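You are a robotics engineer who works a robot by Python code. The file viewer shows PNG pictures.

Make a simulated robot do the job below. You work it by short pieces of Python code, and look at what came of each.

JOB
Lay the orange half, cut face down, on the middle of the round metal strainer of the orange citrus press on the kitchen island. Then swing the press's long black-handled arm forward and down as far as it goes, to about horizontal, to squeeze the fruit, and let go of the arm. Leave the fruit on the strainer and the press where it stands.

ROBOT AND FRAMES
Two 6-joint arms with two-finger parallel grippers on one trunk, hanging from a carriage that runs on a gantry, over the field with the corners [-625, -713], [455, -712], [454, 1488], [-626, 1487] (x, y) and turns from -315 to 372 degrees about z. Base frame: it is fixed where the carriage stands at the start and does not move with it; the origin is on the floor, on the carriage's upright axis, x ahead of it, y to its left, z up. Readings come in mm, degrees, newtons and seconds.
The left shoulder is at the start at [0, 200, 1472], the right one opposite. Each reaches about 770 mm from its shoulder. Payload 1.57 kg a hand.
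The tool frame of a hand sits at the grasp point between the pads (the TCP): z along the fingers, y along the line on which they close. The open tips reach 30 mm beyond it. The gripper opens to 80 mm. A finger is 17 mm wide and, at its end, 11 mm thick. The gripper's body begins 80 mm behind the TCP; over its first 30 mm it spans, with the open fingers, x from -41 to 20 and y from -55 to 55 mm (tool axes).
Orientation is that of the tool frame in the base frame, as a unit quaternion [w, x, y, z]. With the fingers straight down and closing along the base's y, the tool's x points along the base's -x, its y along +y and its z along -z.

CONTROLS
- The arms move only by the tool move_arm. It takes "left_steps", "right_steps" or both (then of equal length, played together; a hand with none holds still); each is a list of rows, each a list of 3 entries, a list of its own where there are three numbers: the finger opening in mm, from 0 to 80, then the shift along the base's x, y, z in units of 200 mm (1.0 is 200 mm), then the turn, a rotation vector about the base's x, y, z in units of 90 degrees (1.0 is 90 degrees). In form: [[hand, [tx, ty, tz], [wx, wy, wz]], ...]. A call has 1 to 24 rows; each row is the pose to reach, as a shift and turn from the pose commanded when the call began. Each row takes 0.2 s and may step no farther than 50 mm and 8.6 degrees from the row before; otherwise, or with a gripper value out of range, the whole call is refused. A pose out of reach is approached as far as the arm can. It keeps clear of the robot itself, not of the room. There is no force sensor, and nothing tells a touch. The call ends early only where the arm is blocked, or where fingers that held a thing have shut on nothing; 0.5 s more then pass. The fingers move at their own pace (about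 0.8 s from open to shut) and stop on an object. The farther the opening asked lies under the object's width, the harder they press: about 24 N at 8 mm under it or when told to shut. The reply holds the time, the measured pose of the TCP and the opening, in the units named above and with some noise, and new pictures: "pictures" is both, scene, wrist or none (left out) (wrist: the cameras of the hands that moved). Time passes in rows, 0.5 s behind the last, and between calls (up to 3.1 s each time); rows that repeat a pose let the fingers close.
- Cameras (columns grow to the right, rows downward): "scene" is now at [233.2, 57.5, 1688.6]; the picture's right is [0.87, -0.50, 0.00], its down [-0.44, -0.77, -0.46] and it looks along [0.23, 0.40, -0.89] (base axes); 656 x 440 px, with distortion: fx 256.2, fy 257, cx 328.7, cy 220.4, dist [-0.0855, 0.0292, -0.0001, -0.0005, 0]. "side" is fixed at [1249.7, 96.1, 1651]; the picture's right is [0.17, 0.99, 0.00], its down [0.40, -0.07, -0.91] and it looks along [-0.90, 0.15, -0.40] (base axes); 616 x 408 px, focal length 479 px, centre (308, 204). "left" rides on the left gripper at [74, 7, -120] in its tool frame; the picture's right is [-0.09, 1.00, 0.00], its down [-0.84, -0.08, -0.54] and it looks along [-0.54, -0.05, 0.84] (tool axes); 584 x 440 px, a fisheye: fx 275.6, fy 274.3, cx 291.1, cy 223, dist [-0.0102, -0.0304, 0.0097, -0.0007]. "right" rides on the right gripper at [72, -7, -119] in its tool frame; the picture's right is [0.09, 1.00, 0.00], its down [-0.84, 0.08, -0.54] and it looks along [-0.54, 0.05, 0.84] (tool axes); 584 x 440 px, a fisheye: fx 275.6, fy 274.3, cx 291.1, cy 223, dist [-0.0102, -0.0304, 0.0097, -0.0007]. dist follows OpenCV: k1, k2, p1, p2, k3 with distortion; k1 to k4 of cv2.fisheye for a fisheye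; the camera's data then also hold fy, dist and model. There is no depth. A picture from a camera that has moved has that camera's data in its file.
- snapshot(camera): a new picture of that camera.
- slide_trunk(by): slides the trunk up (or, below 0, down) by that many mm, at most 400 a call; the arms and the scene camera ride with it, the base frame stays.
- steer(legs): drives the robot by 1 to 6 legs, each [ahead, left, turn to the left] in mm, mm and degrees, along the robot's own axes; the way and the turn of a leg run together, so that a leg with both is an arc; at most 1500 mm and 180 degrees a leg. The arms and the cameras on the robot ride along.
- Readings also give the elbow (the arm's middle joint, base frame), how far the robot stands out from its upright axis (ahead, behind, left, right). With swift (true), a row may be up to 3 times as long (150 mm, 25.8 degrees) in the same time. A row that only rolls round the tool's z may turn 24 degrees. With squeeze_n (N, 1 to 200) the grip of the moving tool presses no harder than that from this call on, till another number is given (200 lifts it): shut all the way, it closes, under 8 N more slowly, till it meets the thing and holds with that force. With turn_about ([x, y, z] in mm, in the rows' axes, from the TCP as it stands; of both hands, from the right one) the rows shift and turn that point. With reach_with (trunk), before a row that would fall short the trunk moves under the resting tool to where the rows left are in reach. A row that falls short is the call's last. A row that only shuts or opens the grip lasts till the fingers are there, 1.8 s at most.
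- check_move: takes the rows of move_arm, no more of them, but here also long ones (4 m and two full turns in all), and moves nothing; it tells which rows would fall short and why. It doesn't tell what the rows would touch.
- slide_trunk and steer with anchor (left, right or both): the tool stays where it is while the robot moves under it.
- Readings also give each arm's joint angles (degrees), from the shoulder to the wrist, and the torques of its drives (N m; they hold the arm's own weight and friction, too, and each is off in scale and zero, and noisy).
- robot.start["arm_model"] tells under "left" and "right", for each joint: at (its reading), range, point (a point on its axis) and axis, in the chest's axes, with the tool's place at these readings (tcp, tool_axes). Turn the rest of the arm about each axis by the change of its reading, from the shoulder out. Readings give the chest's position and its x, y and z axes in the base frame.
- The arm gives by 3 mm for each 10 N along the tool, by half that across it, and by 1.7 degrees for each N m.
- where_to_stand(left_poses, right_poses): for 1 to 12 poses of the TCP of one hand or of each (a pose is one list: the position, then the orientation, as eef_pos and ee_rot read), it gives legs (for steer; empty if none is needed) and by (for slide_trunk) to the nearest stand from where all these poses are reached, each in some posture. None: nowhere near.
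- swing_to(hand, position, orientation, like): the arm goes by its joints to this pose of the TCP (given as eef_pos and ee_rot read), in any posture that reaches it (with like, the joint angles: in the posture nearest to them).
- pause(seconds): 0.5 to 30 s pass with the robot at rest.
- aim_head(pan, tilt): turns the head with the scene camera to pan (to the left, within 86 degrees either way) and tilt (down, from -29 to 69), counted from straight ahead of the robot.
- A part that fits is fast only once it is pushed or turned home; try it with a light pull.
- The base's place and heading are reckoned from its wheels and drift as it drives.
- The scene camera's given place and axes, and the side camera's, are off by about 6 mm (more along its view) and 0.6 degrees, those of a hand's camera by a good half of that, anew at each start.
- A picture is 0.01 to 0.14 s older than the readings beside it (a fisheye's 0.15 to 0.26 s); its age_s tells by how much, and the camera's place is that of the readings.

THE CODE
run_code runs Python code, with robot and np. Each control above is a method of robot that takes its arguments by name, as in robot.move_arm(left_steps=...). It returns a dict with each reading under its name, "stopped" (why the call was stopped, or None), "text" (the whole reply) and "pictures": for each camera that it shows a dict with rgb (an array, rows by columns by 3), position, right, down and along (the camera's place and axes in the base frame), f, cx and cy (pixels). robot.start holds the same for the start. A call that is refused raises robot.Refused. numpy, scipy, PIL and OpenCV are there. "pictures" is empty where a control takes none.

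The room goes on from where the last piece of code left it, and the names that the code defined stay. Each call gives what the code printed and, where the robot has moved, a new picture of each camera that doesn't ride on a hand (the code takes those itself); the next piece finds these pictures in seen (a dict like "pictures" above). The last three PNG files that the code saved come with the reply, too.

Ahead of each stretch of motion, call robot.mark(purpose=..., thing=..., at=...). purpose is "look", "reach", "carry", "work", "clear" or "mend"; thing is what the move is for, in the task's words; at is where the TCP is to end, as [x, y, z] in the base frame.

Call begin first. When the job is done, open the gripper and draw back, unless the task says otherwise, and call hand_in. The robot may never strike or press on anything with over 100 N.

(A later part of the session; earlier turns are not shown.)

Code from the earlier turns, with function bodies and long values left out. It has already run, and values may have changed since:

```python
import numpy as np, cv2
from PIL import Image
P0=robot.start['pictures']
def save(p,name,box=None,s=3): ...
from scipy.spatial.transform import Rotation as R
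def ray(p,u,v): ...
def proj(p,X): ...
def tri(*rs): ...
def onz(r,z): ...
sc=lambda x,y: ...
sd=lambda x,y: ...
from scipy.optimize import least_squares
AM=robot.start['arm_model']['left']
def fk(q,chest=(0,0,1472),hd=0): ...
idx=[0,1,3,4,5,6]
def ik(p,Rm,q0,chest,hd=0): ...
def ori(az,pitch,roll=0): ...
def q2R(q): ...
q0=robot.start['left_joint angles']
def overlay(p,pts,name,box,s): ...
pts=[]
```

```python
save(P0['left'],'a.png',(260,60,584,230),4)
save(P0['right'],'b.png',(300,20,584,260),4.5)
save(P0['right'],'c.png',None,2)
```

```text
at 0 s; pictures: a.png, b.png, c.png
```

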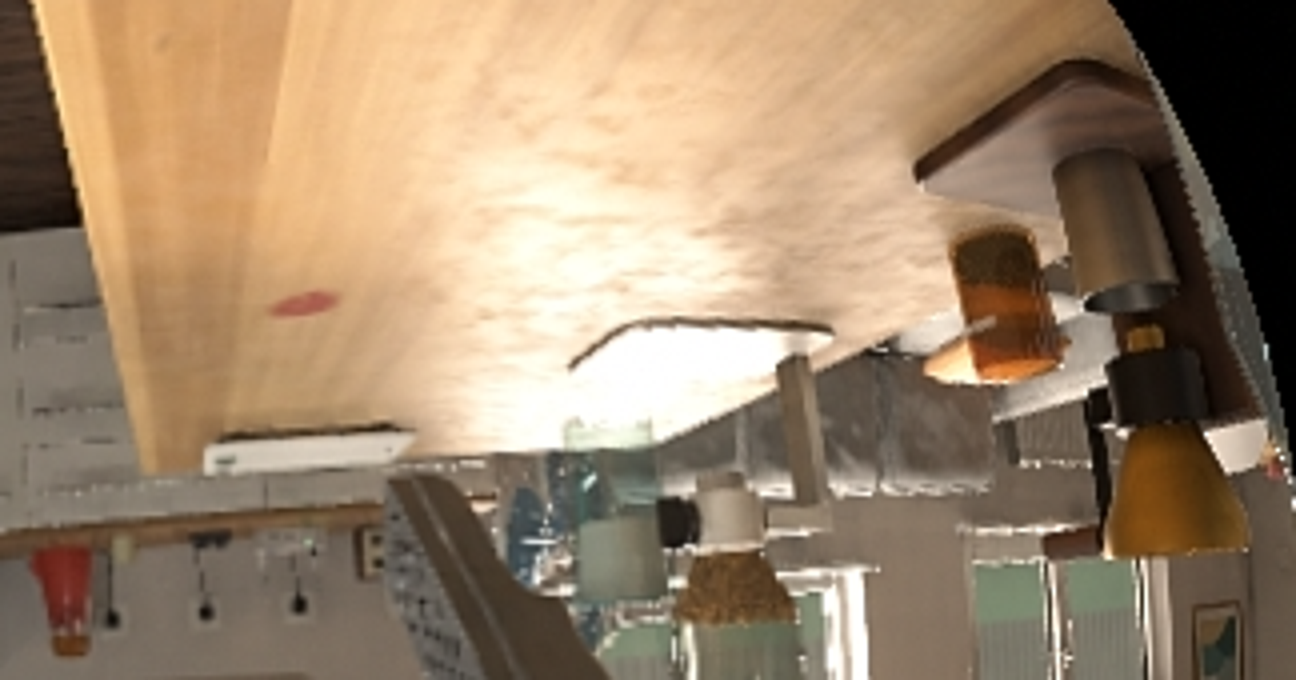

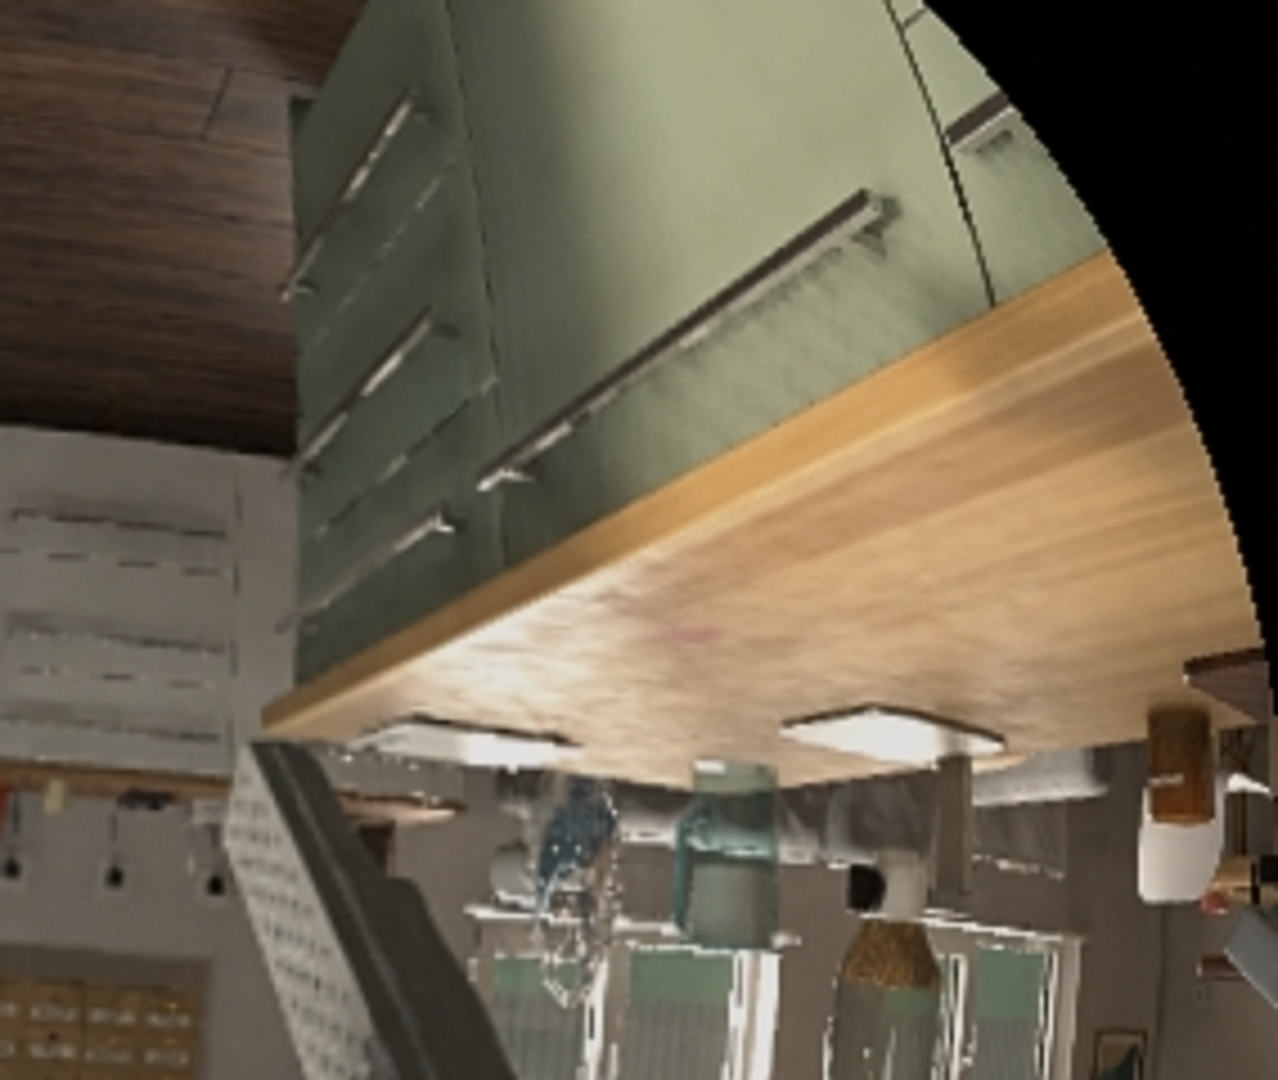

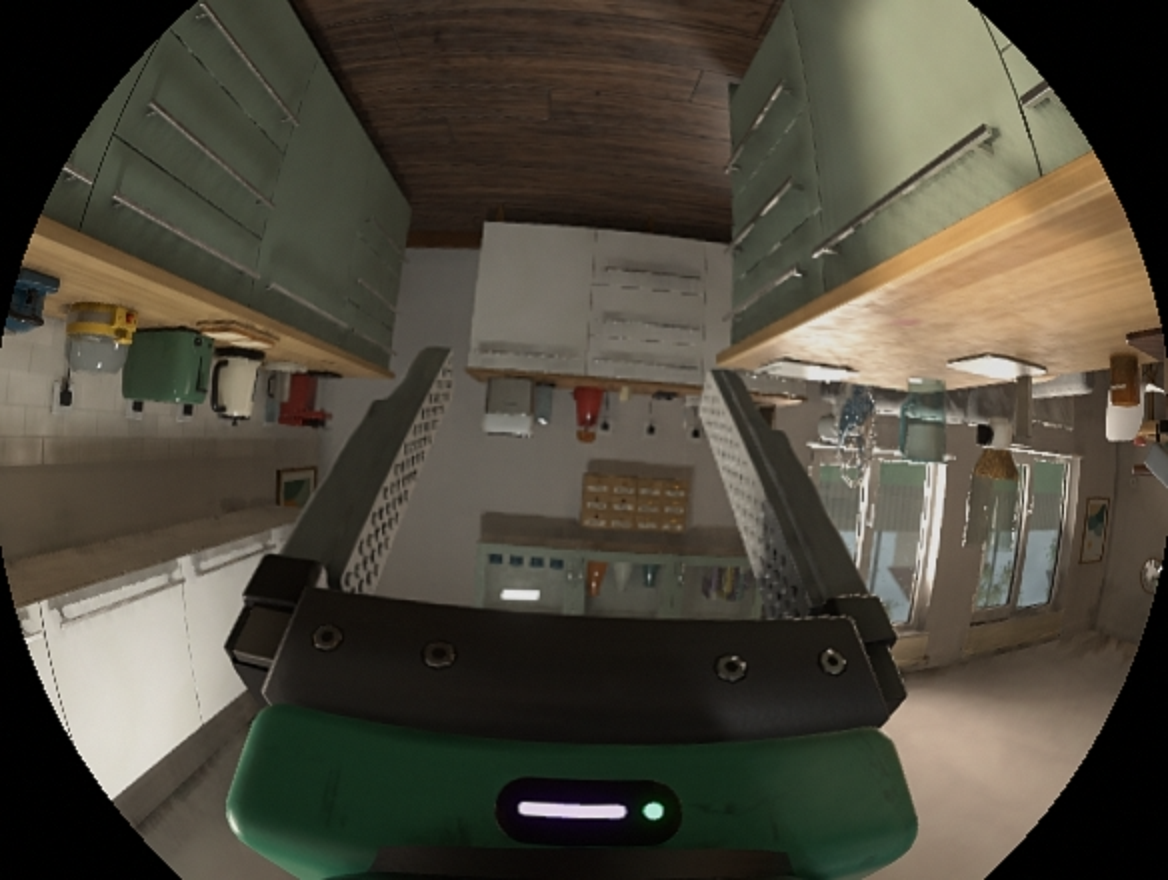

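```python
def px(box0,s): return lambda x,y:(box0[0]+x/s-.5,box0[1]+y/s-.5)
V={'sc0':('scene',P0['scene']),'sd0':('side',P0['side']),'l0':('left',P0['left']),'r0':('right',P0['right'])}
cams=['scene','side','left','right']
def corr(p,c):
    M=np.stack([p['right'],p['down'],p['along']],1);M2=M@R.from_rotvec(np.radians(c[3:])).as_matrix()
    o=dict(p);o['position']=p['position']+M@c[:3];o['right'],o['down'],o['along']=M2.T;return o
def tool(r,h,v): return np.array(r[h+'_eef_pos'])+q2R(r[h+'_ee_rot'])@np.array(v,float)
S=robot.start
known=[] # view, X, uv, sigma
a=px((240,250),8);known+=[('sd0',tool(S,'left',(0,-45,30)),a(248,600),.7),('sd0',tool(S,'left',(0,45,30)),a(645,560),.7)]
a=px((10,250),8);known+=[('sd0',tool(S,'right',(0,-45,30)),a(210,803),.7),('sd0',tool(S,'right',(0,45,30)),a(666,755),.7)]
a=px((350,200),10);known+=[('sc0',tool(S,'left',(-7.5,45,30)),a(560,168),.8),('sc0',tool(S,'left',(-7.5,-45,30)),a(790,462),.8)]
a=px((480,350),9);known+=[('sc0',tool(S,'right',(-7.5,45,30)),a(427,195),1),('sc0',tool(S,'right',(-7.5,-40,30)),a(778,632),1)]
a=px((180,140),5);known+=[('l0',tool(S,'left',(8,-40,30)),a(200,256),1.5),('l0',tool(S,'left',(8,40,30)),a(884,198),1.5),('l0',tool(S,'left',(-8,-40,30)),a(228,370),2),('l0',tool(S,'left',(-8,40,30)),a(880,322),2)]
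a=px((0,0),2);known+=[('r0',tool(S,'right',(8,-40,30)),a(450,348),1.5),('r0',tool(S,'right',(8,40,30)),a(708,369),1.5)]
A=px((130,30),4);B=px((250,100),3.5);C=px((400,40),6);D=px((260,60),4);E=px((300,20),4.5);F=px((140,40),7);G=px((385,110),6)
obs={'corner':[('sc0',px((230,220),6)(296,708)),('sd0',px((240,250),8)(248,329))],
 'corner2':[('sc0',C(1250,577)),('l0',D(143,474)),('r0',E(262,728))],
 'stain':[('sc0',C(522,791)),('l0',D(304,304)),('r0',E(688,636))],
 'strainer':[('sc0',F(566,947)),('sd0',G(351,755))],
 'tip':[('sc0',F(92,70)),('sd0',G(787,88))],
 'black':[('sc0',F(305,460)),('sd0',G(636,373))],
 'push':[('sc0',F(905,155)),('sd0',B(1034,313))],
 'funnel':[('sc0',A(951,252)),('l0',D(1177,553))],
 'hend':[('sc0',px((350,200),10)(778,548)),('r0',E(875,200))],
 'disc':[('sc0',F(376,594)),('sd0',G(553,470))]}
ontable=['corner','corner2','stain']
def BA():
    global CC,PT,ZT
    names=list(obs);X0=np.array([tri(*[ray(V[v][1],*uv) for v,uv in obs[n]])[0] for n in names])
    def f(x):
        cc=dict(zip(cams,x[:24].reshape(4,6)));X=x[25:].reshape(-1,3);r=[]
        W={v:corr(p,cc[c]) for v,(c,p) in V.items()}
        for v,Xk,uv,s in known: r+=list((proj(W[v],Xk)[0]-uv)/s)
        for n,Xn in zip(names,X):
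            for v,uv in obs[n]: r+=list((proj(W[v],Xn)[0]-uv)/.7)
            if n in ontable: r.append((Xn[2]-x[24])/.5)
        for c in cams:
            k=1 if c in('scene','side') else .55
            r+=list(cc[c]/(k*np.array([5,5,8,.6,.6,.6])))
        return np.array(r)
    s=least_squares(f,np.r_[np.zeros(24),900,X0.ravel()],loss='soft_l1',f_scale=2)
    CC=dict(zip(cams,s.x[:24].reshape(4,6)));PT=dict(zip(names,s.x[25:].reshape(-1,3)));ZT=s.x[24]
    sd_=np.sqrt(np.diag(np.linalg.inv(s.jac.T@s.jac)))
    print('res',s.fun.round(1));print({k:v.round(2).tolist() for k,v in CC.items()});print('table',ZT.round(1),sd_[24].round(1))
    for i,n in enumerate(names): print(n,PT[n].round(1),sd_[25+3*i:28+3*i].round(1))
np.set_printoptions(suppress=True,linewidth=160)
BA()
W=lambda v:corr(V[v][1],CC[V[v][0]])
a=px((240,250),8)
for n,uv in [('L',(400,965)),('R',(664,970)),('front',(535,1068))]: print(n,onz(ray(W('sd0'),*a(*uv)),ZT))
for h in(30,35,40,45): print(h,onz(ray(W('sd0'),*a(531,867)),ZT+h))
a=px((350,200),10)
for uv in [(180,770),(275,680),(85,715),(245,745)]: print(onz(ray(W('sc0'),*a(*uv)),ZT))
```

```text
res [ 1.4  0.5 -0.2  0.2  0.6 -0.2 -0.6 -0.3 -0.3  0.3 -0.2 -0.3  0.7  0.9 -0.  -0.3  0.5 -0.  -0.3  0.1  0.3  0.  -0.1 -0.4 -0.3 -0.2  0.3  0.  -0.9 -1.8 -2.5
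  0.4  0.  -0.4 -0.2 -0.4 -0.1 -0.3  0.8 -0.1  0.3 -0.   0.1 -0.1  0.1 -0.3  0.  -0.  -0.  -0.   0.  -0.  -0.  -0.   0.   0.1  0.3  0.2 -0.2 -0.  -0.1 -0.
  0.1  0.1  0.   0.1 -0.  -0.   0.  -0.   0.   0.3  0.7  0.4 -0.6 -1.2 -0.7  3.   0.7 -0.7  0.1  1.  -0.  -0.9  0.5  0.2  0.1  0.9 -1.   1.1  0.6 -0.1 -0.1
  0.1 -0.  -0.9 -1.3 -0.2  0.1]
{'scene': [-6.22, -3.48, 24.29, 0.4, -0.43, 0.06], 'side': [5.06, -0.11, -7.33, 0.28, 0.13, 0.08], 'left': [2.43, -2.81, 4.82, 0.21, -0.05, -0.05], 'right': [0.35, -0.13, -3.79, -0.41, -0.08, 0.03]}
table 899.5 3.1
corner [129.2 182.7 899.5] [3.1 2.8 3.1]
corner2 [1707.   178.3  899.5] [15.2  4.3  3.2]
stain [1073.1  306.9  899.5] [6.5 3.  3.1]
strainer [ 184.5  653.9 1060.1] [3.4 4.2 3.8]
tip [ 182.9  812.5 1358.2] [3.8 5.  3.4]
black [ 183.2  764.7 1235.6] [3.6 4.7 3.5]
push [ 431.7  739.9 1286.2] [2.9 3.6 2.9]
funnel [ 740.8  695.2 1109.9] [4.6 6.  3. ]
hend [703.7 176.5 790.1] [4.2 3.2 4.5]
disc [ 183.5  732.9 1193.5] [3.5 4.6 3.6]
L [443.9 198.2 899.5]
R [458.1 269.3 899.5]
front [487.8 228.4 899.5]
30 [445.4 234.5 929.5]
35 [451.  233.6 934.5]
40 [456.6 232.7 939.5]
45 [462.2 231.7 944.5]
[439.  201.1 899.5]
[480.4 209.9 899.5]
[423.2 230.3 899.5]
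[460.6 197.5 899.5]
at 0 s; pictures: none, as the robot has not moved
```

```python
rng=np.array(AM['range'])
def marg(q): return min(np.minimum(q-rng[:,0],rng[:,1]-q)[idx])
piv=np.array([183,720,1120.]);th0=68.7
def hp(th,r=200,piv=piv): return piv+r*np.array([0,np.cos(np.radians(th)),np.sin(np.radians(th))])
# side approach: tool z=+x ; tool x along +-handle
def hori(th,sg=1):
    x=sg*np.array([0,np.cos(np.radians(th)),np.sin(np.radians(th))]);z=np.array([1.,0,0]);return np.stack([x,np.cross(z,x),z],1)
for ch in [(-330,200,1472),(-380,250,1472),(-330,200,1520),(-400,300,1472),(-380,350,1510)]:
    sh=np.array(ch)+[0,200,0];az=np.degrees(np.arctan2(654-sh[1],184-sh[0]));d=np.array([np.cos(np.radians(az)),np.sin(np.radians(az)),0])
    print(ch,'az',az.round(),'r',np.hypot(654-sh[1],184-sh[0]).round())
    for pit in(40,45):
        print('  place',pit,ik(np.array([184,654,1086])-15*d,ori(az,pit),q0,ch),ik(np.array([184,654,1110])-55*d,ori(az,pit),q0,ch))
    q=[40,10,0,90,-70,-45,0]
    for th in(69,95,125,155,180):
        q,e=ik(hp(th),hori(th,-1),q,ch);print('  ',th,q,e)
```

```text
(-330, 200, 1472) az 26.0 r 573.0
  place 40 (array([ 26.3,  23.2,   0. ,  80.7,   0.1, -53.9,  -0.1]), 0.0) (array([ 26.3,  16.4,   0. ,  97.3,   0.1, -63.7,  -0.1]), 0.0)
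  place 45 (array([ 26.3,  26.2,   0. ,  79.1,   0. , -60.3,  -0.1]), 0.0) (array([ 26.3,  19.6,   0. ,  96. ,   0. , -70.6,  -0.1]), 0.0)
   69 [ 53.7  48.6   0.   52.   82.4 -54.4 -56. ] 0.0
   95 [ 46.4  33.5   0.   84.7  65.8 -52.6 -58.6] 0.0
   125 [ 35.5  19.5   0.   99.9  55.5 -44.8 -80.9] 0.0
   155 [  25.8    9.6    0.    94.6   63.   -29.2 -124.7] 0.0
   180 [  22.7    9.3    0.    74.5  104.5  -23.5 -195.8] 0.0
(-380, 250, 1472) az 20.0 r 600.0
  place 40 (array([ 19.9,  28.8,   0. ,  71.2,   0.1, -50. ,  -0.1]), 0.0) (array([ 19.9,  21.3,   0. ,  89.7,   0.1, -60.9,  -0.1]), 0.0)
  place 45 (array([ 19.9,  32. ,   0. ,  69.1,   0. , -56.1,  -0.1]), 0.0) (array([ 19.9,  24.5,   0. ,  88. ,   0. , -67.5,  -0.1]), 0.0)
   69 [ 45.3  46.9   0.   55.3  78.2 -46.6 -52. ] 0.0
   95 [ 36.8  34.3   0.   83.2  58.4 -44.7 -54.1] 0.0
   125 [ 24.7  22.7   0.   94.6  45.1 -36.2 -74. ] 0.0
   155 [  14.8   15.4    0.    86.5   52.1  -18.8 -115.5] 0.0
   180 [  11.7   16.6    0.    63.9  128.3  -15.  -219.2] 0.0
(-330, 200, 1520) az 26.0 r 573.0
  place 40 (array([ 26.3,  23.2,   0. ,  69.1,   0.1, -42.3,  -0.1]), 0.0) (array([ 26.3,  14.8,   0. ,  87.9,   0.1, -52.7,  -0.1]), 0.0)
  place 45 (array([ 26.3,  26. ,   0. ,  68. ,   0. , -48.9,  -0.1]), 0.0) (array([ 26.3,  17.6,   0. ,  87.1,   0. , -59.8,  -0.1]), 0.0)
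   69 [ 53.7  49.8   0.   37.8  91.8 -53.7 -72. ] 0.0
   95 [ 46.4  30.9   0.   77.4  73.4 -49.1 -70.5] 0.0
   125 [ 35.5  17.    0.   91.7  65.8 -39.5 -94.8] 0.0
   155 [  25.8    9.6    0.    83.1   84.5  -25.9 -148.9] 0.0
   180 [  22.6   13.6    0.    56.   130.   -30.2 -224.1] 0.0
(-400, 300, 1472) az 15.0 r 604.0
  place 40 (array([ 14.8,  29.8,   0. ,  69.5,   0.1, -49.3,  -0.1]), 0.0) (array([ 14.8,  22.1,   0. ,  88.4,   0.1, -60.4,  -0.1]), 0.0)
  place 45 (array([ 14.8,  32.9,   0. ,  67.4,   0. , -55.3,  -0.1]), 0.0) (array([ 14.8,  25.2,   0. ,  86.7,   0. , -66.9,  -0.1]), 0.0)
   69 [ 39.2  42.    0.   65.2  70.1 -42.2 -43. ] 0.0
   95 [ 29.5  32.3   0.   86.9  49.3 -40.6 -46.4] 0.0
   125 [ 16.4  22.9   0.   94.2  32.9 -31.4 -63.9] 0.0
   155 [  6.2  17.5   0.   83.3  30.2 -12.4 -94.6] 0.0
   180 [  3.3  19.9   0.   58.8 -16.3  11.7 -74. ] 0.0
(-380, 350, 1510) az 10.0 r 574.0
  place 40 (array([ 10.5,  23. ,   0. ,  71.8,   0.1, -44.8,  -0.1]), 0.0) (array([ 10.5,  15. ,   0. ,  90. ,   0.1, -55. ,  -0.1]), 0.0)
  place 45 (array([ 10.5,  25.8,   0. ,  70.6,   0.1, -51.4,  -0.1]), 0.0) (array([ 10.5,  17.9,   0. ,  89.2,   0.1, -62.1,  -0.1]), 0.0)
   69 [ 35.6  30.3   0.   77.7  66.6 -39.4 -39.7] 0.0
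   95 [ 24.3  22.4   0.   94.5  45.  -35.7 -44.1] 0.0
   125 [  9.3  15.3   0.   96.7  23.7 -23.8 -56.9] 0.0
   155 [ -1.8  13.1   0.   80.6 -26.5  -4.1 -38.6] 0.0
   180 [  -5.    19.3    0.    49.8 -166.1  -21.5   77.1] 0.0
at 0 s; pictures: none, as the robot has not moved
```

```python
CMD=[np.array([519.6,199.6,1120.5]),ori(0,32.7)]
def rows_of(poses):
    return [[float(g),((np.array(p)-CMD[0])/200).tolist(),(R.from_matrix(M@CMD[1].T).as_rotvec()/(np.pi/2)).tolist()] for g,p,M in poses]
def show(r):
    print('stopped',r['stopped'])
    for k in ('clock','left_eef_pos','left_ee_rot','left_opening','left_joint angles','left_joint torques','chest position','robot x, y, heading'): print(k,r.get(k))
def play(poses,**kw):
    r=robot.move_arm(left_steps=rows_of(poses),**kw)
    CMD[0]=np.array(poses[-1][1],float);CMD[1]=poses[-1][2];show(r);return r
def line(p,M,g,n,p0=None,M0=None,ease=True):
    p0=CMD[0] if p0 is None else np.array(p0,float);M0=CMD[1] if M0 is None else M0
    rv=R.from_matrix(M@M0.T).as_rotvec();out=[]
    for i in range(1,n+1):
        t=i/n;s=t*t*(3-2*t) if ease else t
        out.append((g,p0+(np.array(p,float)-p0)*s,R.from_rotvec(rv*s).as_matrix()@M0))
    return out
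robot.mark(purpose='reach',thing='orange half',at=[437,233,933])
r1=play(line([402,231,982],ori(4,45),80,9))
V['l1']=('left',robot.snapshot(camera='left')['pictures']['left'])
save(V['l1'][1],'a.png',None,2)
def dome(c,Rr,H):
    t=np.linspace(0,2*np.pi,36,endpoint=False)
    return np.r_[np.c_[c[0]+Rr*np.cos(t),c[1]+Rr*np.sin(t),0*t+c[2]],[[c[0],c[1],c[2]+H]]]
overlay(W('l1'),dome((452,233,900),36,36),'b.png',(190,60,410,230),6)
```

```text
stopped None
clock 2.5
left_eef_pos [402.2, 229.9, 982.3]
left_ee_rot [0.383, -0.031, 0.923, 0.015]
left_opening 80.0
left_joint angles [4.5, -4.8, 0.0, 96.4, 0.5, -46.5, -1.0]
left_joint torques [-0.27, 5.96, -0.72, 5.07, -0.14, 0.62, 0.1]
chest position [-0.0, -0.6, 1472.3]
robot x, y, heading [1.4, -4.8, -0.0]
at 2 s; pictures: scene, side, a.png, b.png
```

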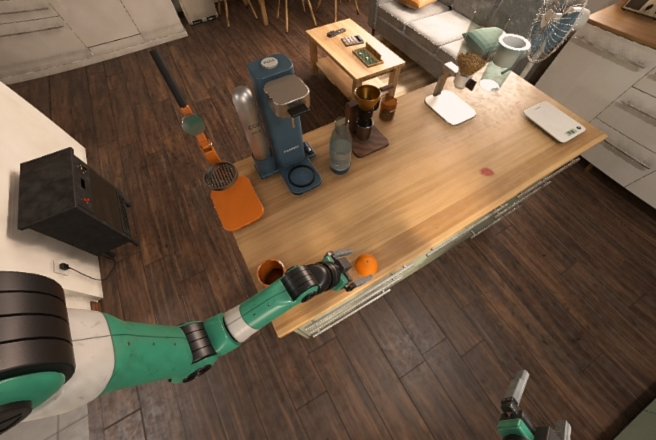

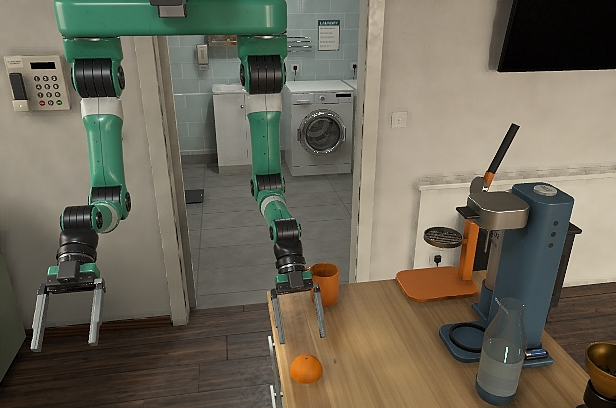

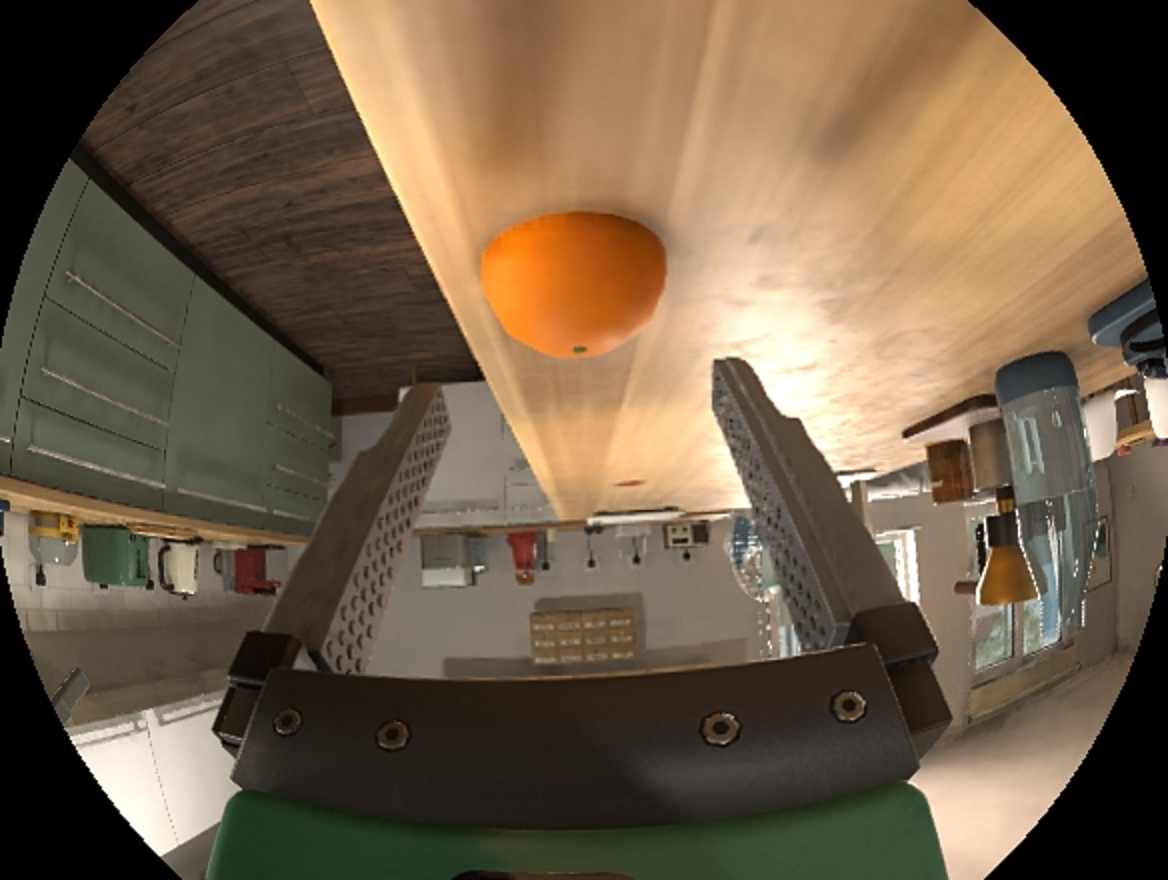

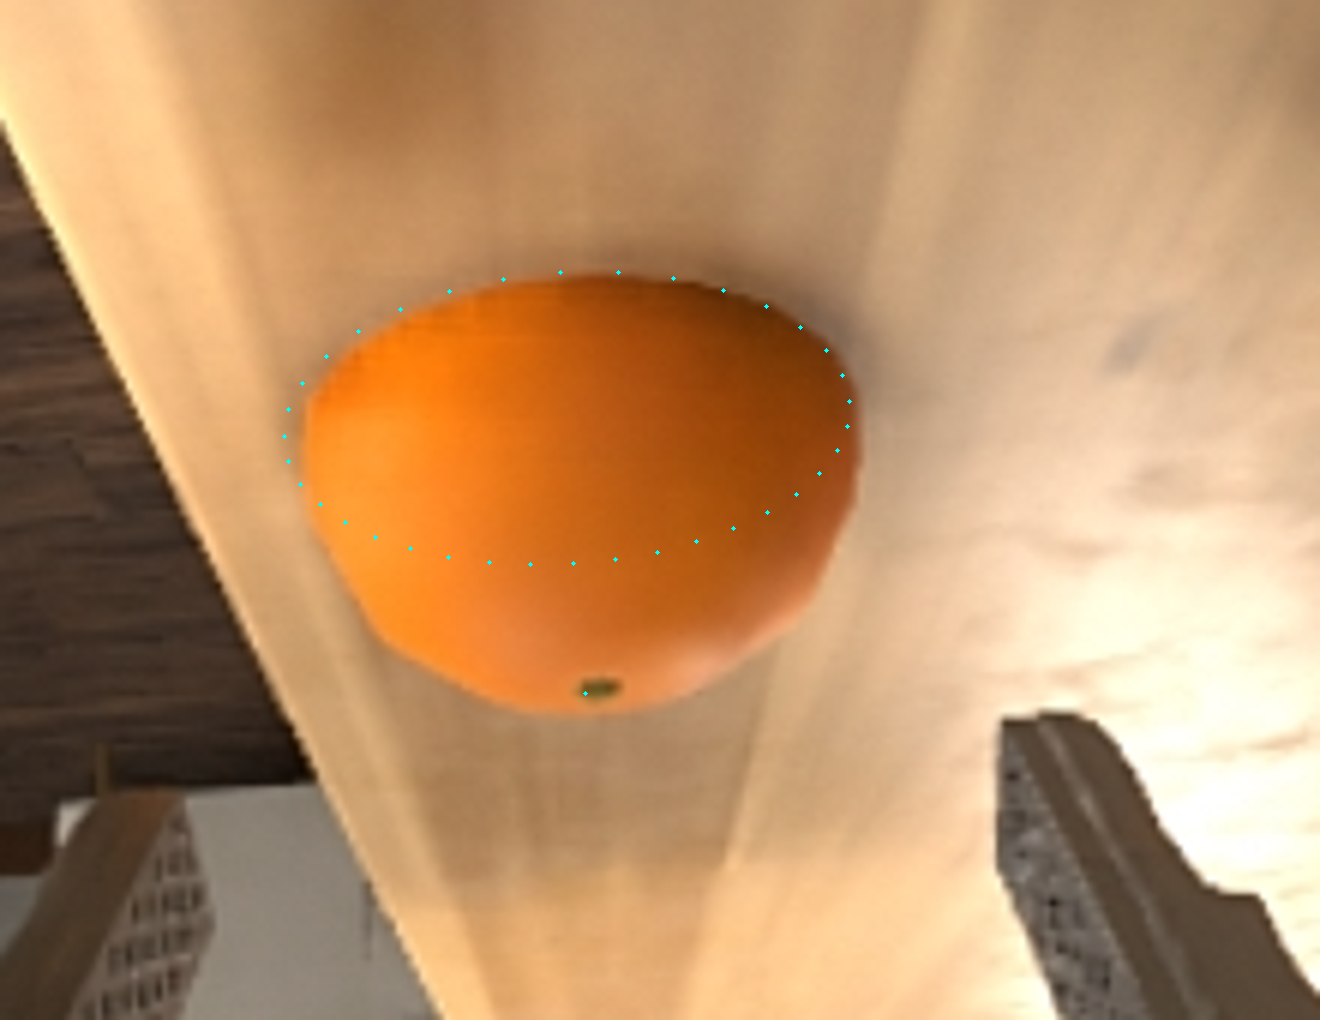

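```python
V['sc1']=('scene',seen['scene']);V['sd1']=('side',seen['side'])
a=px((190,60),6)
obs['stem']=[('l1',a(599,688)),('sd0',px((240,250),8)(531,867))]
obs['knot']=[('l1',a(1133,342)),('sd0',px((240,250),8)(760,890))];ontable.append('knot')
obs['stain'].append(('l1',px((0,0),2)(629,483)))
BA()
def avg(cam,n=8):
    ps=[robot.snapshot(camera=cam)['pictures'][cam] for _ in range(n)]
    o=dict(ps[-1]);o['rgb']=np.mean([np.asarray(p['rgb'],float) for p in ps],0).round();
    for k in('position','right','down','along'): o[k]=np.mean([p[k] for p in ps],0)
    return o
V['sc1']=('scene',avg('scene',4));V['sd1']=('side',avg('side',4))
c=PT['strainer']
overlay(W('sd1'),np.r_[dome(c,50,0)],'a.png',(415,215,485,260),16)
overlay(W('sc1'),np.r_[dome(c,50,0)],'b.png',(190,130,250,200),16)
```

```text
res [ 1.2  0.5 -0.5  0.2  0.6 -0.3 -0.7 -0.3 -0.3  0.4 -0.2 -0.1  0.7  0.8 -0.  -0.4  0.8 -0.1 -0.4  0.1  0.5 -0.1 -0.2 -0.4 -0.3 -0.2  0.4  0.  -0.9 -1.8 -2.6
  0.4  0.  -0.3 -0.3 -0.4 -0.7 -0.3  0.9 -0.   0.3  0.1  0.1 -0.6  0.1 -0.3  0.1  1.7 -0.1 -0.  -0.1 -0.1  0.1 -0.  -0.  -0.   0.   0.1  0.2  0.1 -0.2 -0.
 -0.1 -0.   0.1 -0.  -0.  -0.   0.  -0.   0.  -0.   0.   0.2  0.7  0.4 -0.6 -0.1 -0.   0.4 -0.1 -0.  -0.1  0.2  0.2  0.1 -1.4 -0.6  3.   0.8 -0.7  0.1  0.8
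 -0.2 -1.   0.4  0.3  0.1  0.8 -1.1  0.9  0.3 -0.  -0.2  0.2 -0.1 -0.9 -1.3 -0.3  0.1]
{'scene': [-6.82, -2.89, 23.73, 0.48, -0.4, 0.04], 'side': [4.19, -0.86, -8.12, 0.24, 0.2, 0.07], 'left': [2.22, -3.08, 4.12, 0.09, -0.01, -0.06], 'right': [0.44, -0.18, -3.75, -0.43, -0.11, 0.02]}
table 899.2 1.4
corner [129.2 183.2 899.2] [2.8 2.7 1.5]
corner2 [1711.8  178.9  899.2] [13.8  4.3  1.5]
stain [1074.8  307.4  899.1] [5.4 2.7 1.5]
strainer [ 184.3  655.3 1059.7] [3.4 3.8 3.7]
tip [ 182.3  814.1 1358.3] [3.7 4.9 3. ]
black [ 182.7  766.2 1235.5] [3.5 4.5 3.3]
push [ 431.7  741.1 1286.4] [2.8 3.5 2.6]
funnel [ 741.2  696.8 1110.2] [4.3 5.6 2.7]
hend [704.6 177.  789.5] [4.2 3.2 4.3]
disc [ 183.1  734.4 1193.3] [3.5 4.3 3.4]
stem [452.3 234.5 935.3] [2.  0.7 1. ]
knot [432.5 302.9 899.3] [1.8 1.1 1.3]
at 2 s; pictures: a.png, b.png
```

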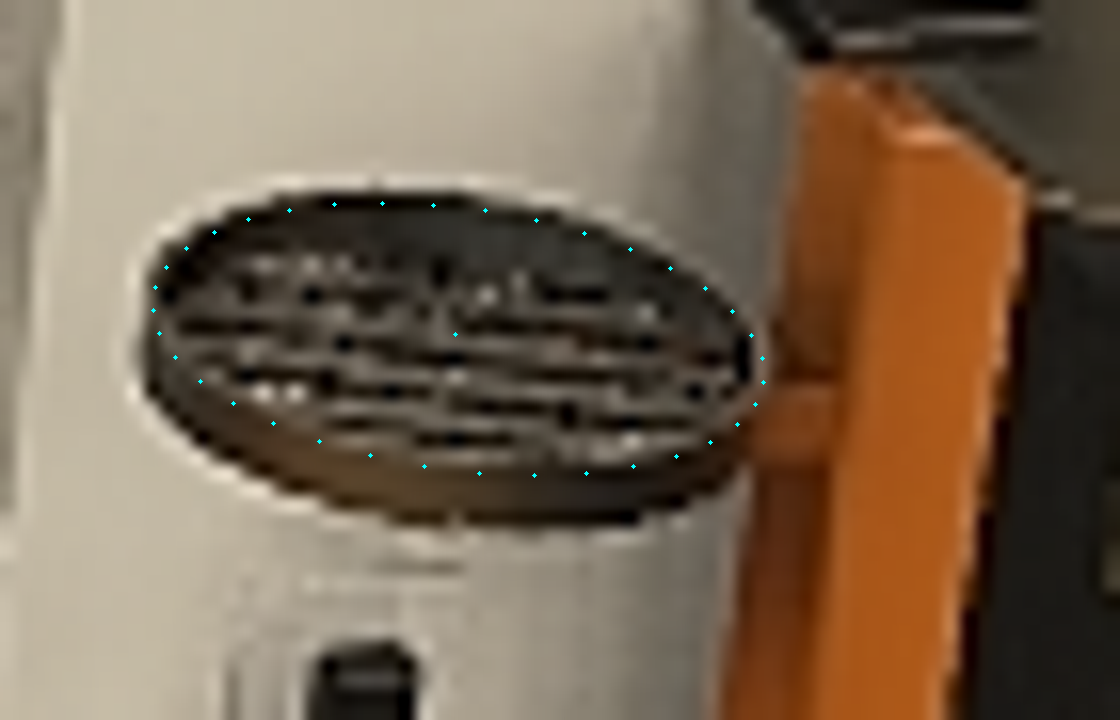

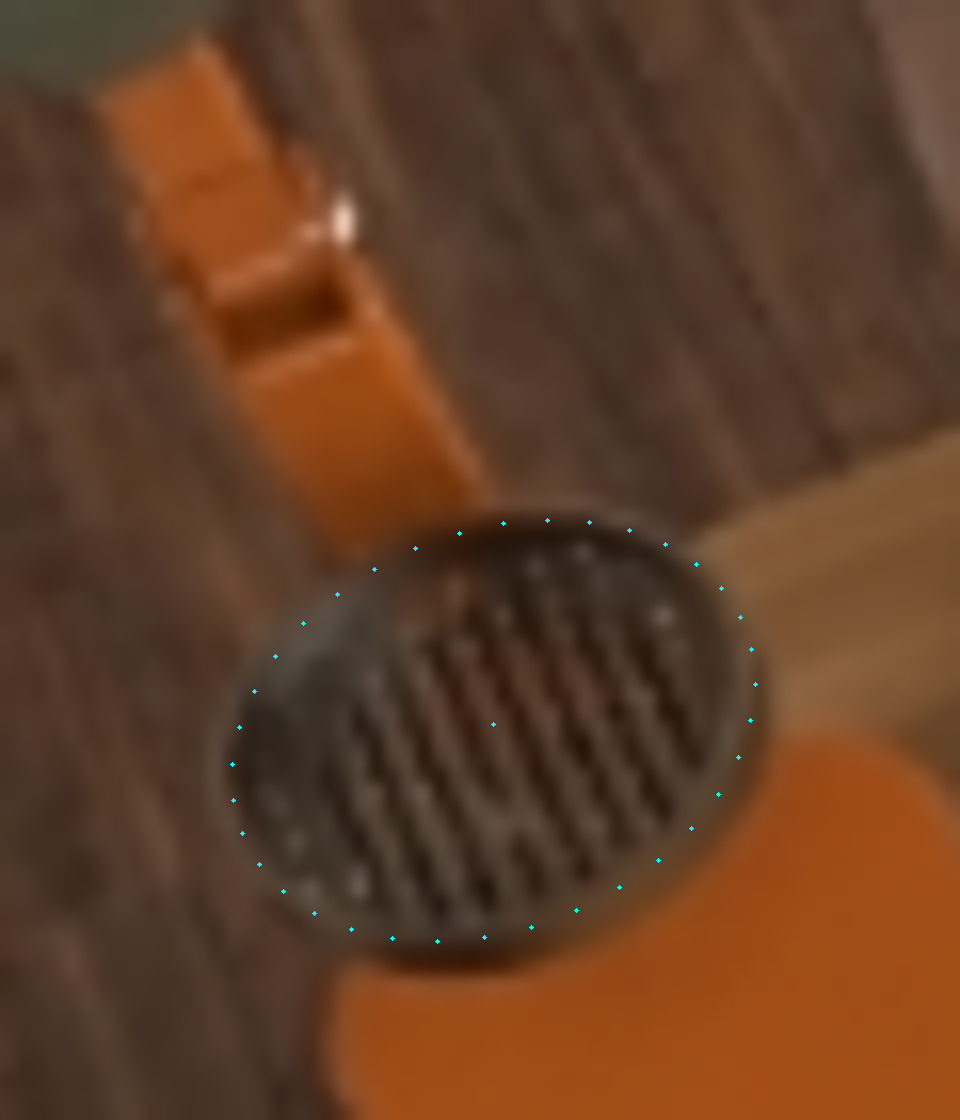

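```python
robot.mark(purpose='reach',thing='orange half',at=[437,234,932])
G0=np.array([437.,234,931.5])
r2=play(line(G0,ori(4,45),80,6)+[(0,G0,ori(4,45))],squeeze_n=14)
V['l2']=('left',robot.snapshot(camera='left')['pictures']['left'])
save(V['l2'][1],'a.png',(160,100,440,320),4.5)
save(robot.snapshot(camera='side')['pictures']['side'],'b.png',(250,290,360,400),8)
```

```text
stopped None
clock 5.3
left_eef_pos [437.7, 236.4, 934.2]
left_ee_rot [0.383, -0.031, 0.923, 0.015]
left_opening 65.9
left_joint angles [5.0, 4.3, 0.0, 74.0, 1.2, -33.1, -2.0]
left_joint torques [-0.05, 6.62, -0.59, 5.04, 0.04, 0.62, 0.04]
chest position [-0.0, -0.6, 1472.3]
robot x, y, heading [1.4, -4.8, -0.0]
at 5 s; pictures: scene, side, a.png, b.png
```

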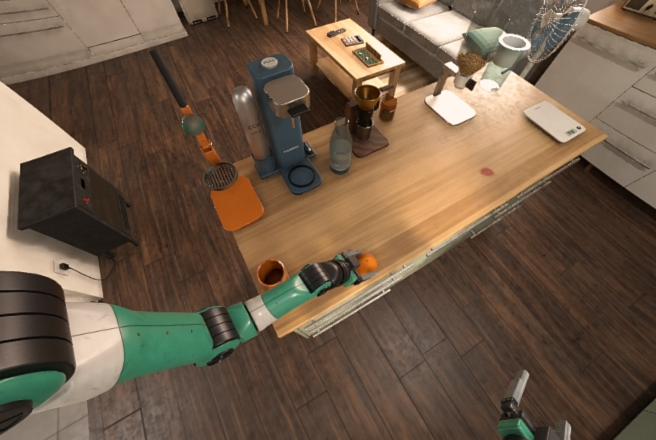

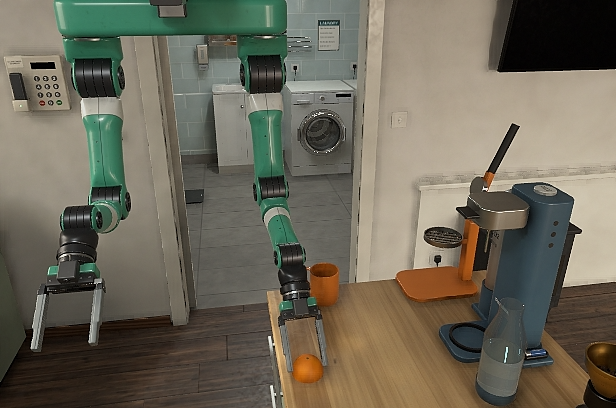

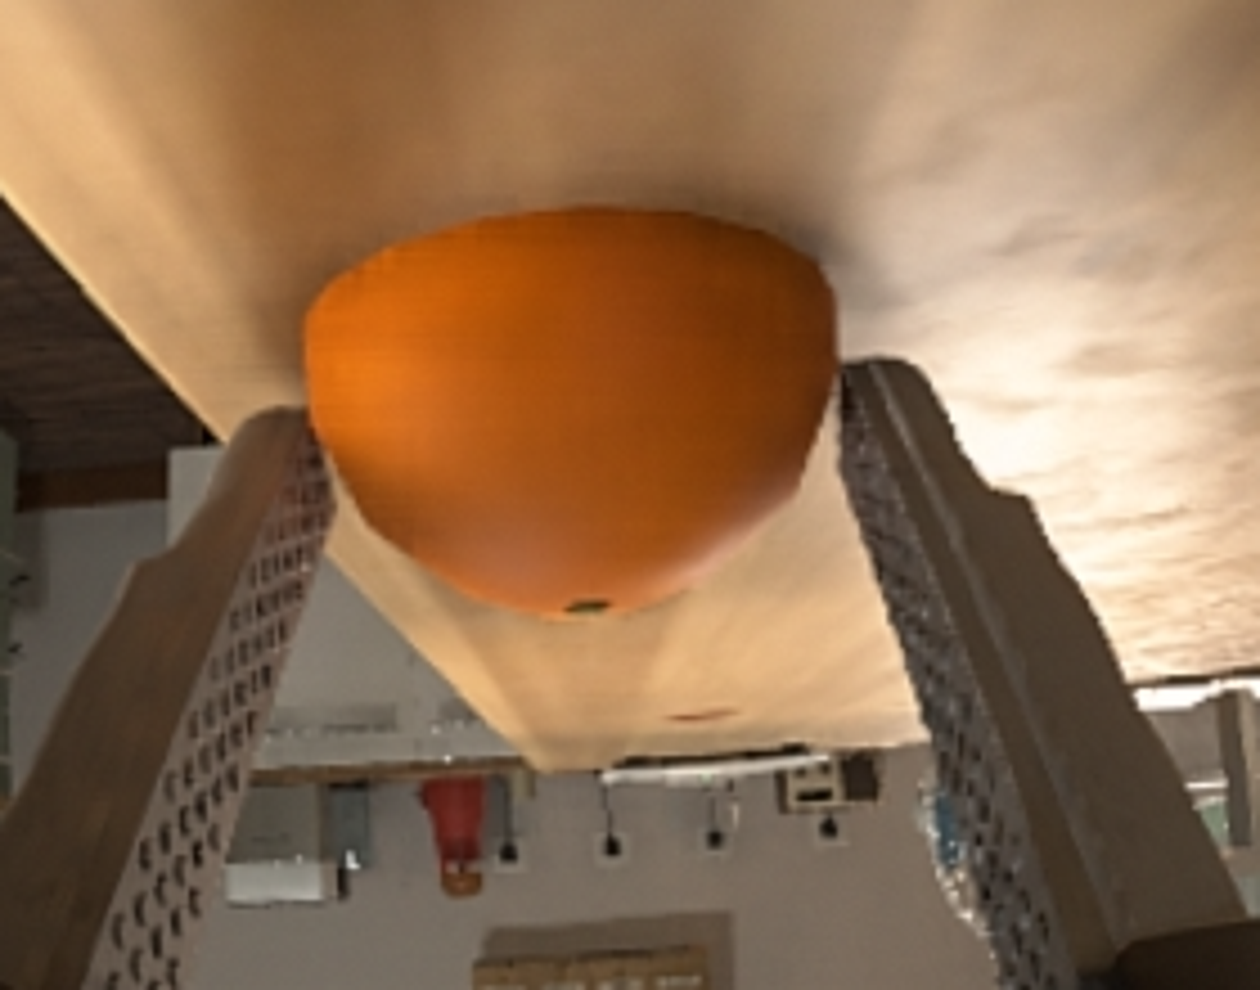

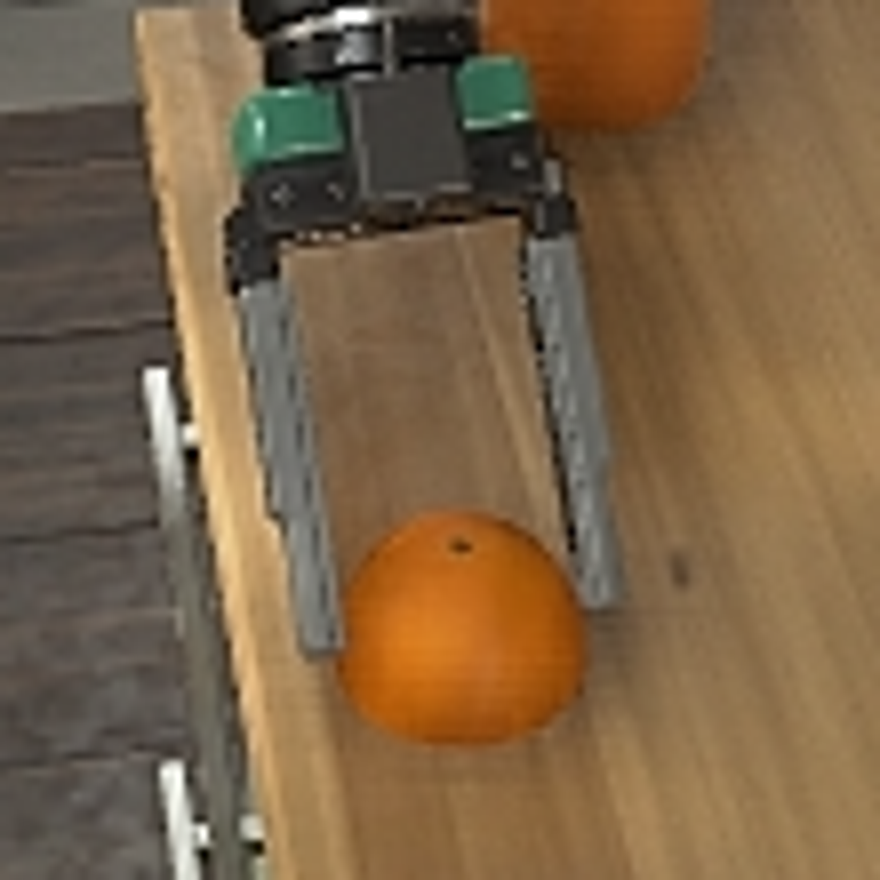

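```python
for uv in [(100,326),(185,322),(600,284)]: print('wall',onz(ray(W('sd0'),*uv),0))
for uv in [(137,243),(100,295)]: print('stove/wall',onz(ray(W('sc0'),*uv),0))
piv=np.array([183,727,1130.])
def hori2(th,sg,a,b):
    h=np.array([0,np.cos(np.radians(th)),np.sin(np.radians(th))]);n=np.cross([1.,0,0],h)
    M=hori(th,sg)
    return R.from_rotvec(-h*np.radians(a)).as_matrix()@R.from_rotvec(n*np.radians(b)).as_matrix()@M
for ch in [(-330,250,1550),(-360,300,1550),(-380,380,1550),(-380,480,1550),(-380,560,1550)]:
    sh=np.array(ch)+[0,200,0];az=np.degrees(np.arctan2(655-sh[1],184-sh[0]));d=np.array([np.cos(np.radians(az)),np.sin(np.radians(az)),0])
    print(ch,'az',az.round(),'r',np.hypot(655-sh[1],184-sh[0]).round())
    print('  place',ik(np.array([184,655,1087])-15*d,ori(az,45),q0,ch),ik(np.array([184,655,1120])-45*d,ori(az,45),q0,ch))
    for a,b in[(0,0),(20,0),(20,15)]:
        q=[40,10,0,90,70,-45,-50];o=[]
        for th in(69,95,125,155,183):
            q,e=ik(hp(th,200,piv),hori2(th,-1,a,b),q,ch);o.append((q[[3,4,5,6]].round().astype(int).tolist(),e))
        print('  ',a,b,o)
```

```text
wall [-1031.6  -656.      0. ]
wall [-988.6 -201.2    0. ]
wall [-936.8 2332.2    0. ]
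stove/wall [-651.6 1389.4    0. ]
stove/wall [-953.6 1124.8    0. ]
(-330, 250, 1550) az 22.0 r 553.0
  place (array([ 21.8,  22. ,   0. ,  67.4,   0.1, -44.4,  -0.1]), 0.0) (array([ 21.8,  15.3,   0. ,  85.7,   0.1, -56.1,  -0.1]), 0.0)
   0 0 [([55, 87, -51, -64], 0.0), ([84, 71, -45, -69], 0.0), ([94, 64, -33, -95], 0.0), ([82, 94, -18, -159], 0.0), ([45, 152, -33, -249], 0.0)]
   20 0 [([14, 102, -73, -91], 30.3), ([60, 85, -69, -85], 0.0), ([89, 63, -62, -91], 0.0), ([93, 45, -45, -110], 0.0), ([74, 41, -18, -137], 0.0)]
   20 15 [([14, 119, -73, -100], 41.2), ([35, 108, -72, -111], 0.0), ([71, 88, -65, -116], 0.0), ([78, 73, -55, -136], 0.0), ([67, 68, -38, -166], 0.0)]
(-360, 300, 1550) az 16.0 r 566.0
  place (array([ 16. ,  25. ,   0. ,  62.6,   0.1, -42.5,  -0.1]), 0.0) (array([ 16. ,  17.8,   0. ,  82.1,   0.1, -54.9,  -0.1]), 0.0)
   0 0 [([63, 82, -44, -58], 0.0), ([86, 64, -38, -63], 0.0), ([92, 53, -25, -85], 0.0), ([77, 107, -9, -172], 0.0), ([32, 172, -36, -266], 0.0)]
   20 0 [([14, 105, -69, -94], 15.8), ([67, 82, -62, -80], 0.0), ([90, 57, -55, -86], 0.0), ([89, 36, -38, -100], 0.0), ([68, 14, -12, -108], 0.0)]
   20 15 [([14, 123, -70, -104], 29.1), ([46, 108, -64, -108], 0.0), ([72, 86, -56, -114], 0.0), ([76, 70, -46, -133], 0.0), ([62, 67, -29, -162], 0.0)]
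(-380, 380, 1550) az 8.0 r 569.0
  place (array([  7.6,  25.8,   0. ,  61.2,   0.1, -42. ,  -0.1]), 0.0) (array([  7.6,  18.4,   0. ,  81.1,   0.1, -54.5,  -0.1]), 0.0)
   0 0 [([77, 70, -35, -45], 0.0), ([92, 47, -30, -48], 0.0), ([92, 20, -16, -54], 0.0), ([71, 54, 7, -119], 0.0), ([14, 13, 43, -102], 6.6)]
   20 0 [([43, 102, -60, -81], 0.0), ([79, 74, -53, -72], 0.0), ([93, 46, -46, -76], 0.0), ([86, 16, -31, -80], 0.0), ([59, -48, -13, -43], 0.0)]
   20 15 [([14, 130, -68, -112], 3.7), ([62, 105, -52, -103], 0.0), ([78, 82, -45, -110], 0.0), ([76, 63, -34, -125], 0.0), ([58, 58, -17, -150], 0.0)]
(-380, 480, 1550) az -3.0 r 565.0
  place (array([ -2.5,  24.7,   0. ,  63.1,   0.1, -42.7,  -0.1]), 0.0) (array([ -2.5,  17.5,   0. ,  82.4,   0.1, -55. ,  -0.1]), 0.0)
   0 0 [([91, 47, -27, -23], 0.0), ([99, 12, -24, -16], 0.0), ([90, -38, -19, 1], 0.0), ([63, -107, -23, 44], 0.0), ([14, -146, -44, 62], 22.4)]
   20 0 [([71, 93, -47, -67], 0.0), ([92, 61, -43, -59], 0.0), ([97, 25, -39, -57], 0.0), ([82, -14, -30, -49], 0.0), ([46, -79, -24, -6], 0.0)]
   20 15 [([57, 127, -46, -100], 0.0), ([78, 101, -38, -99], 0.0), ([85, 71, -31, -100], 0.0), ([76, 43, -21, -104], 0.0), ([52, -4, -6, -84], 0.0)]
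(-380, 560, 1550) az -11.0 r 574.0
  place (array([-10.5,  27. ,   0. ,  59.2,   0.1, -41.1,  -0.1]), 0.0) (array([-10.5,  19.4,   0. ,  79.6,   0.1, -54. ,  -0.1]), 0.0)
   0 0 [([96, 18, -22, 4], 0.0), ([98, -20, -25, 14], 0.0), ([83, -64, -26, 26], 0.0), ([46, -111, -35, 50], 0.0), ([14, -132, -44, 51], 45.1)]
   20 0 [([82, 86, -36, -60], 0.0), ([96, 46, -35, -46], 0.0), ([94, 5, -35, -38], 0.0), ([72, -36, -31, -26], 0.0), ([14, -102, -33, 24], 8.9)]
   20 15 [([68, 132, -35, -106], 0.0), ([82, 100, -26, -100], 0.0), ([84, 58, -19, -88], 0.0), ([70, 11, -13, -71], 0.0), ([34, -98, -11, 14], 0.0)]
at 5 s; pictures: none, as the robot has not moved
```

```python
print(ik([425,215,1035],ori(2,38),q0,(0,0,1472)))
robot.mark(purpose='carry',thing='orange half',at=[169,654,1088])
r3=play(line([425,215,1035],ori(2,38),0,8))
V['l3']=('left',robot.snapshot(camera='left')['pictures']['left'])
save(V['l3'][1],'a.png',(160,100,440,320),4.5)
```

```text
(array([  2.1,  -4.3,   0. , 103.9,   0.1, -47.6,  -0.2]), 0.0)
stopped None
clock 7.4
left_eef_pos [425.4, 213.3, 1034.9]
left_ee_rot [0.437, -0.017, 0.899, 0.008]
left_opening 64.2
left_joint angles [1.7, -4.2, 0.0, 103.8, -0.5, -47.8, 0.6]
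left_joint torques [-0.15, 6.6, -0.51, 6.12, -0.11, 0.83, 0.07]
chest position [-0.0, -0.6, 1472.3]
robot x, y, heading [1.4, -4.8, -0.0]
at 7 s; pictures: scene, side, a.png
```

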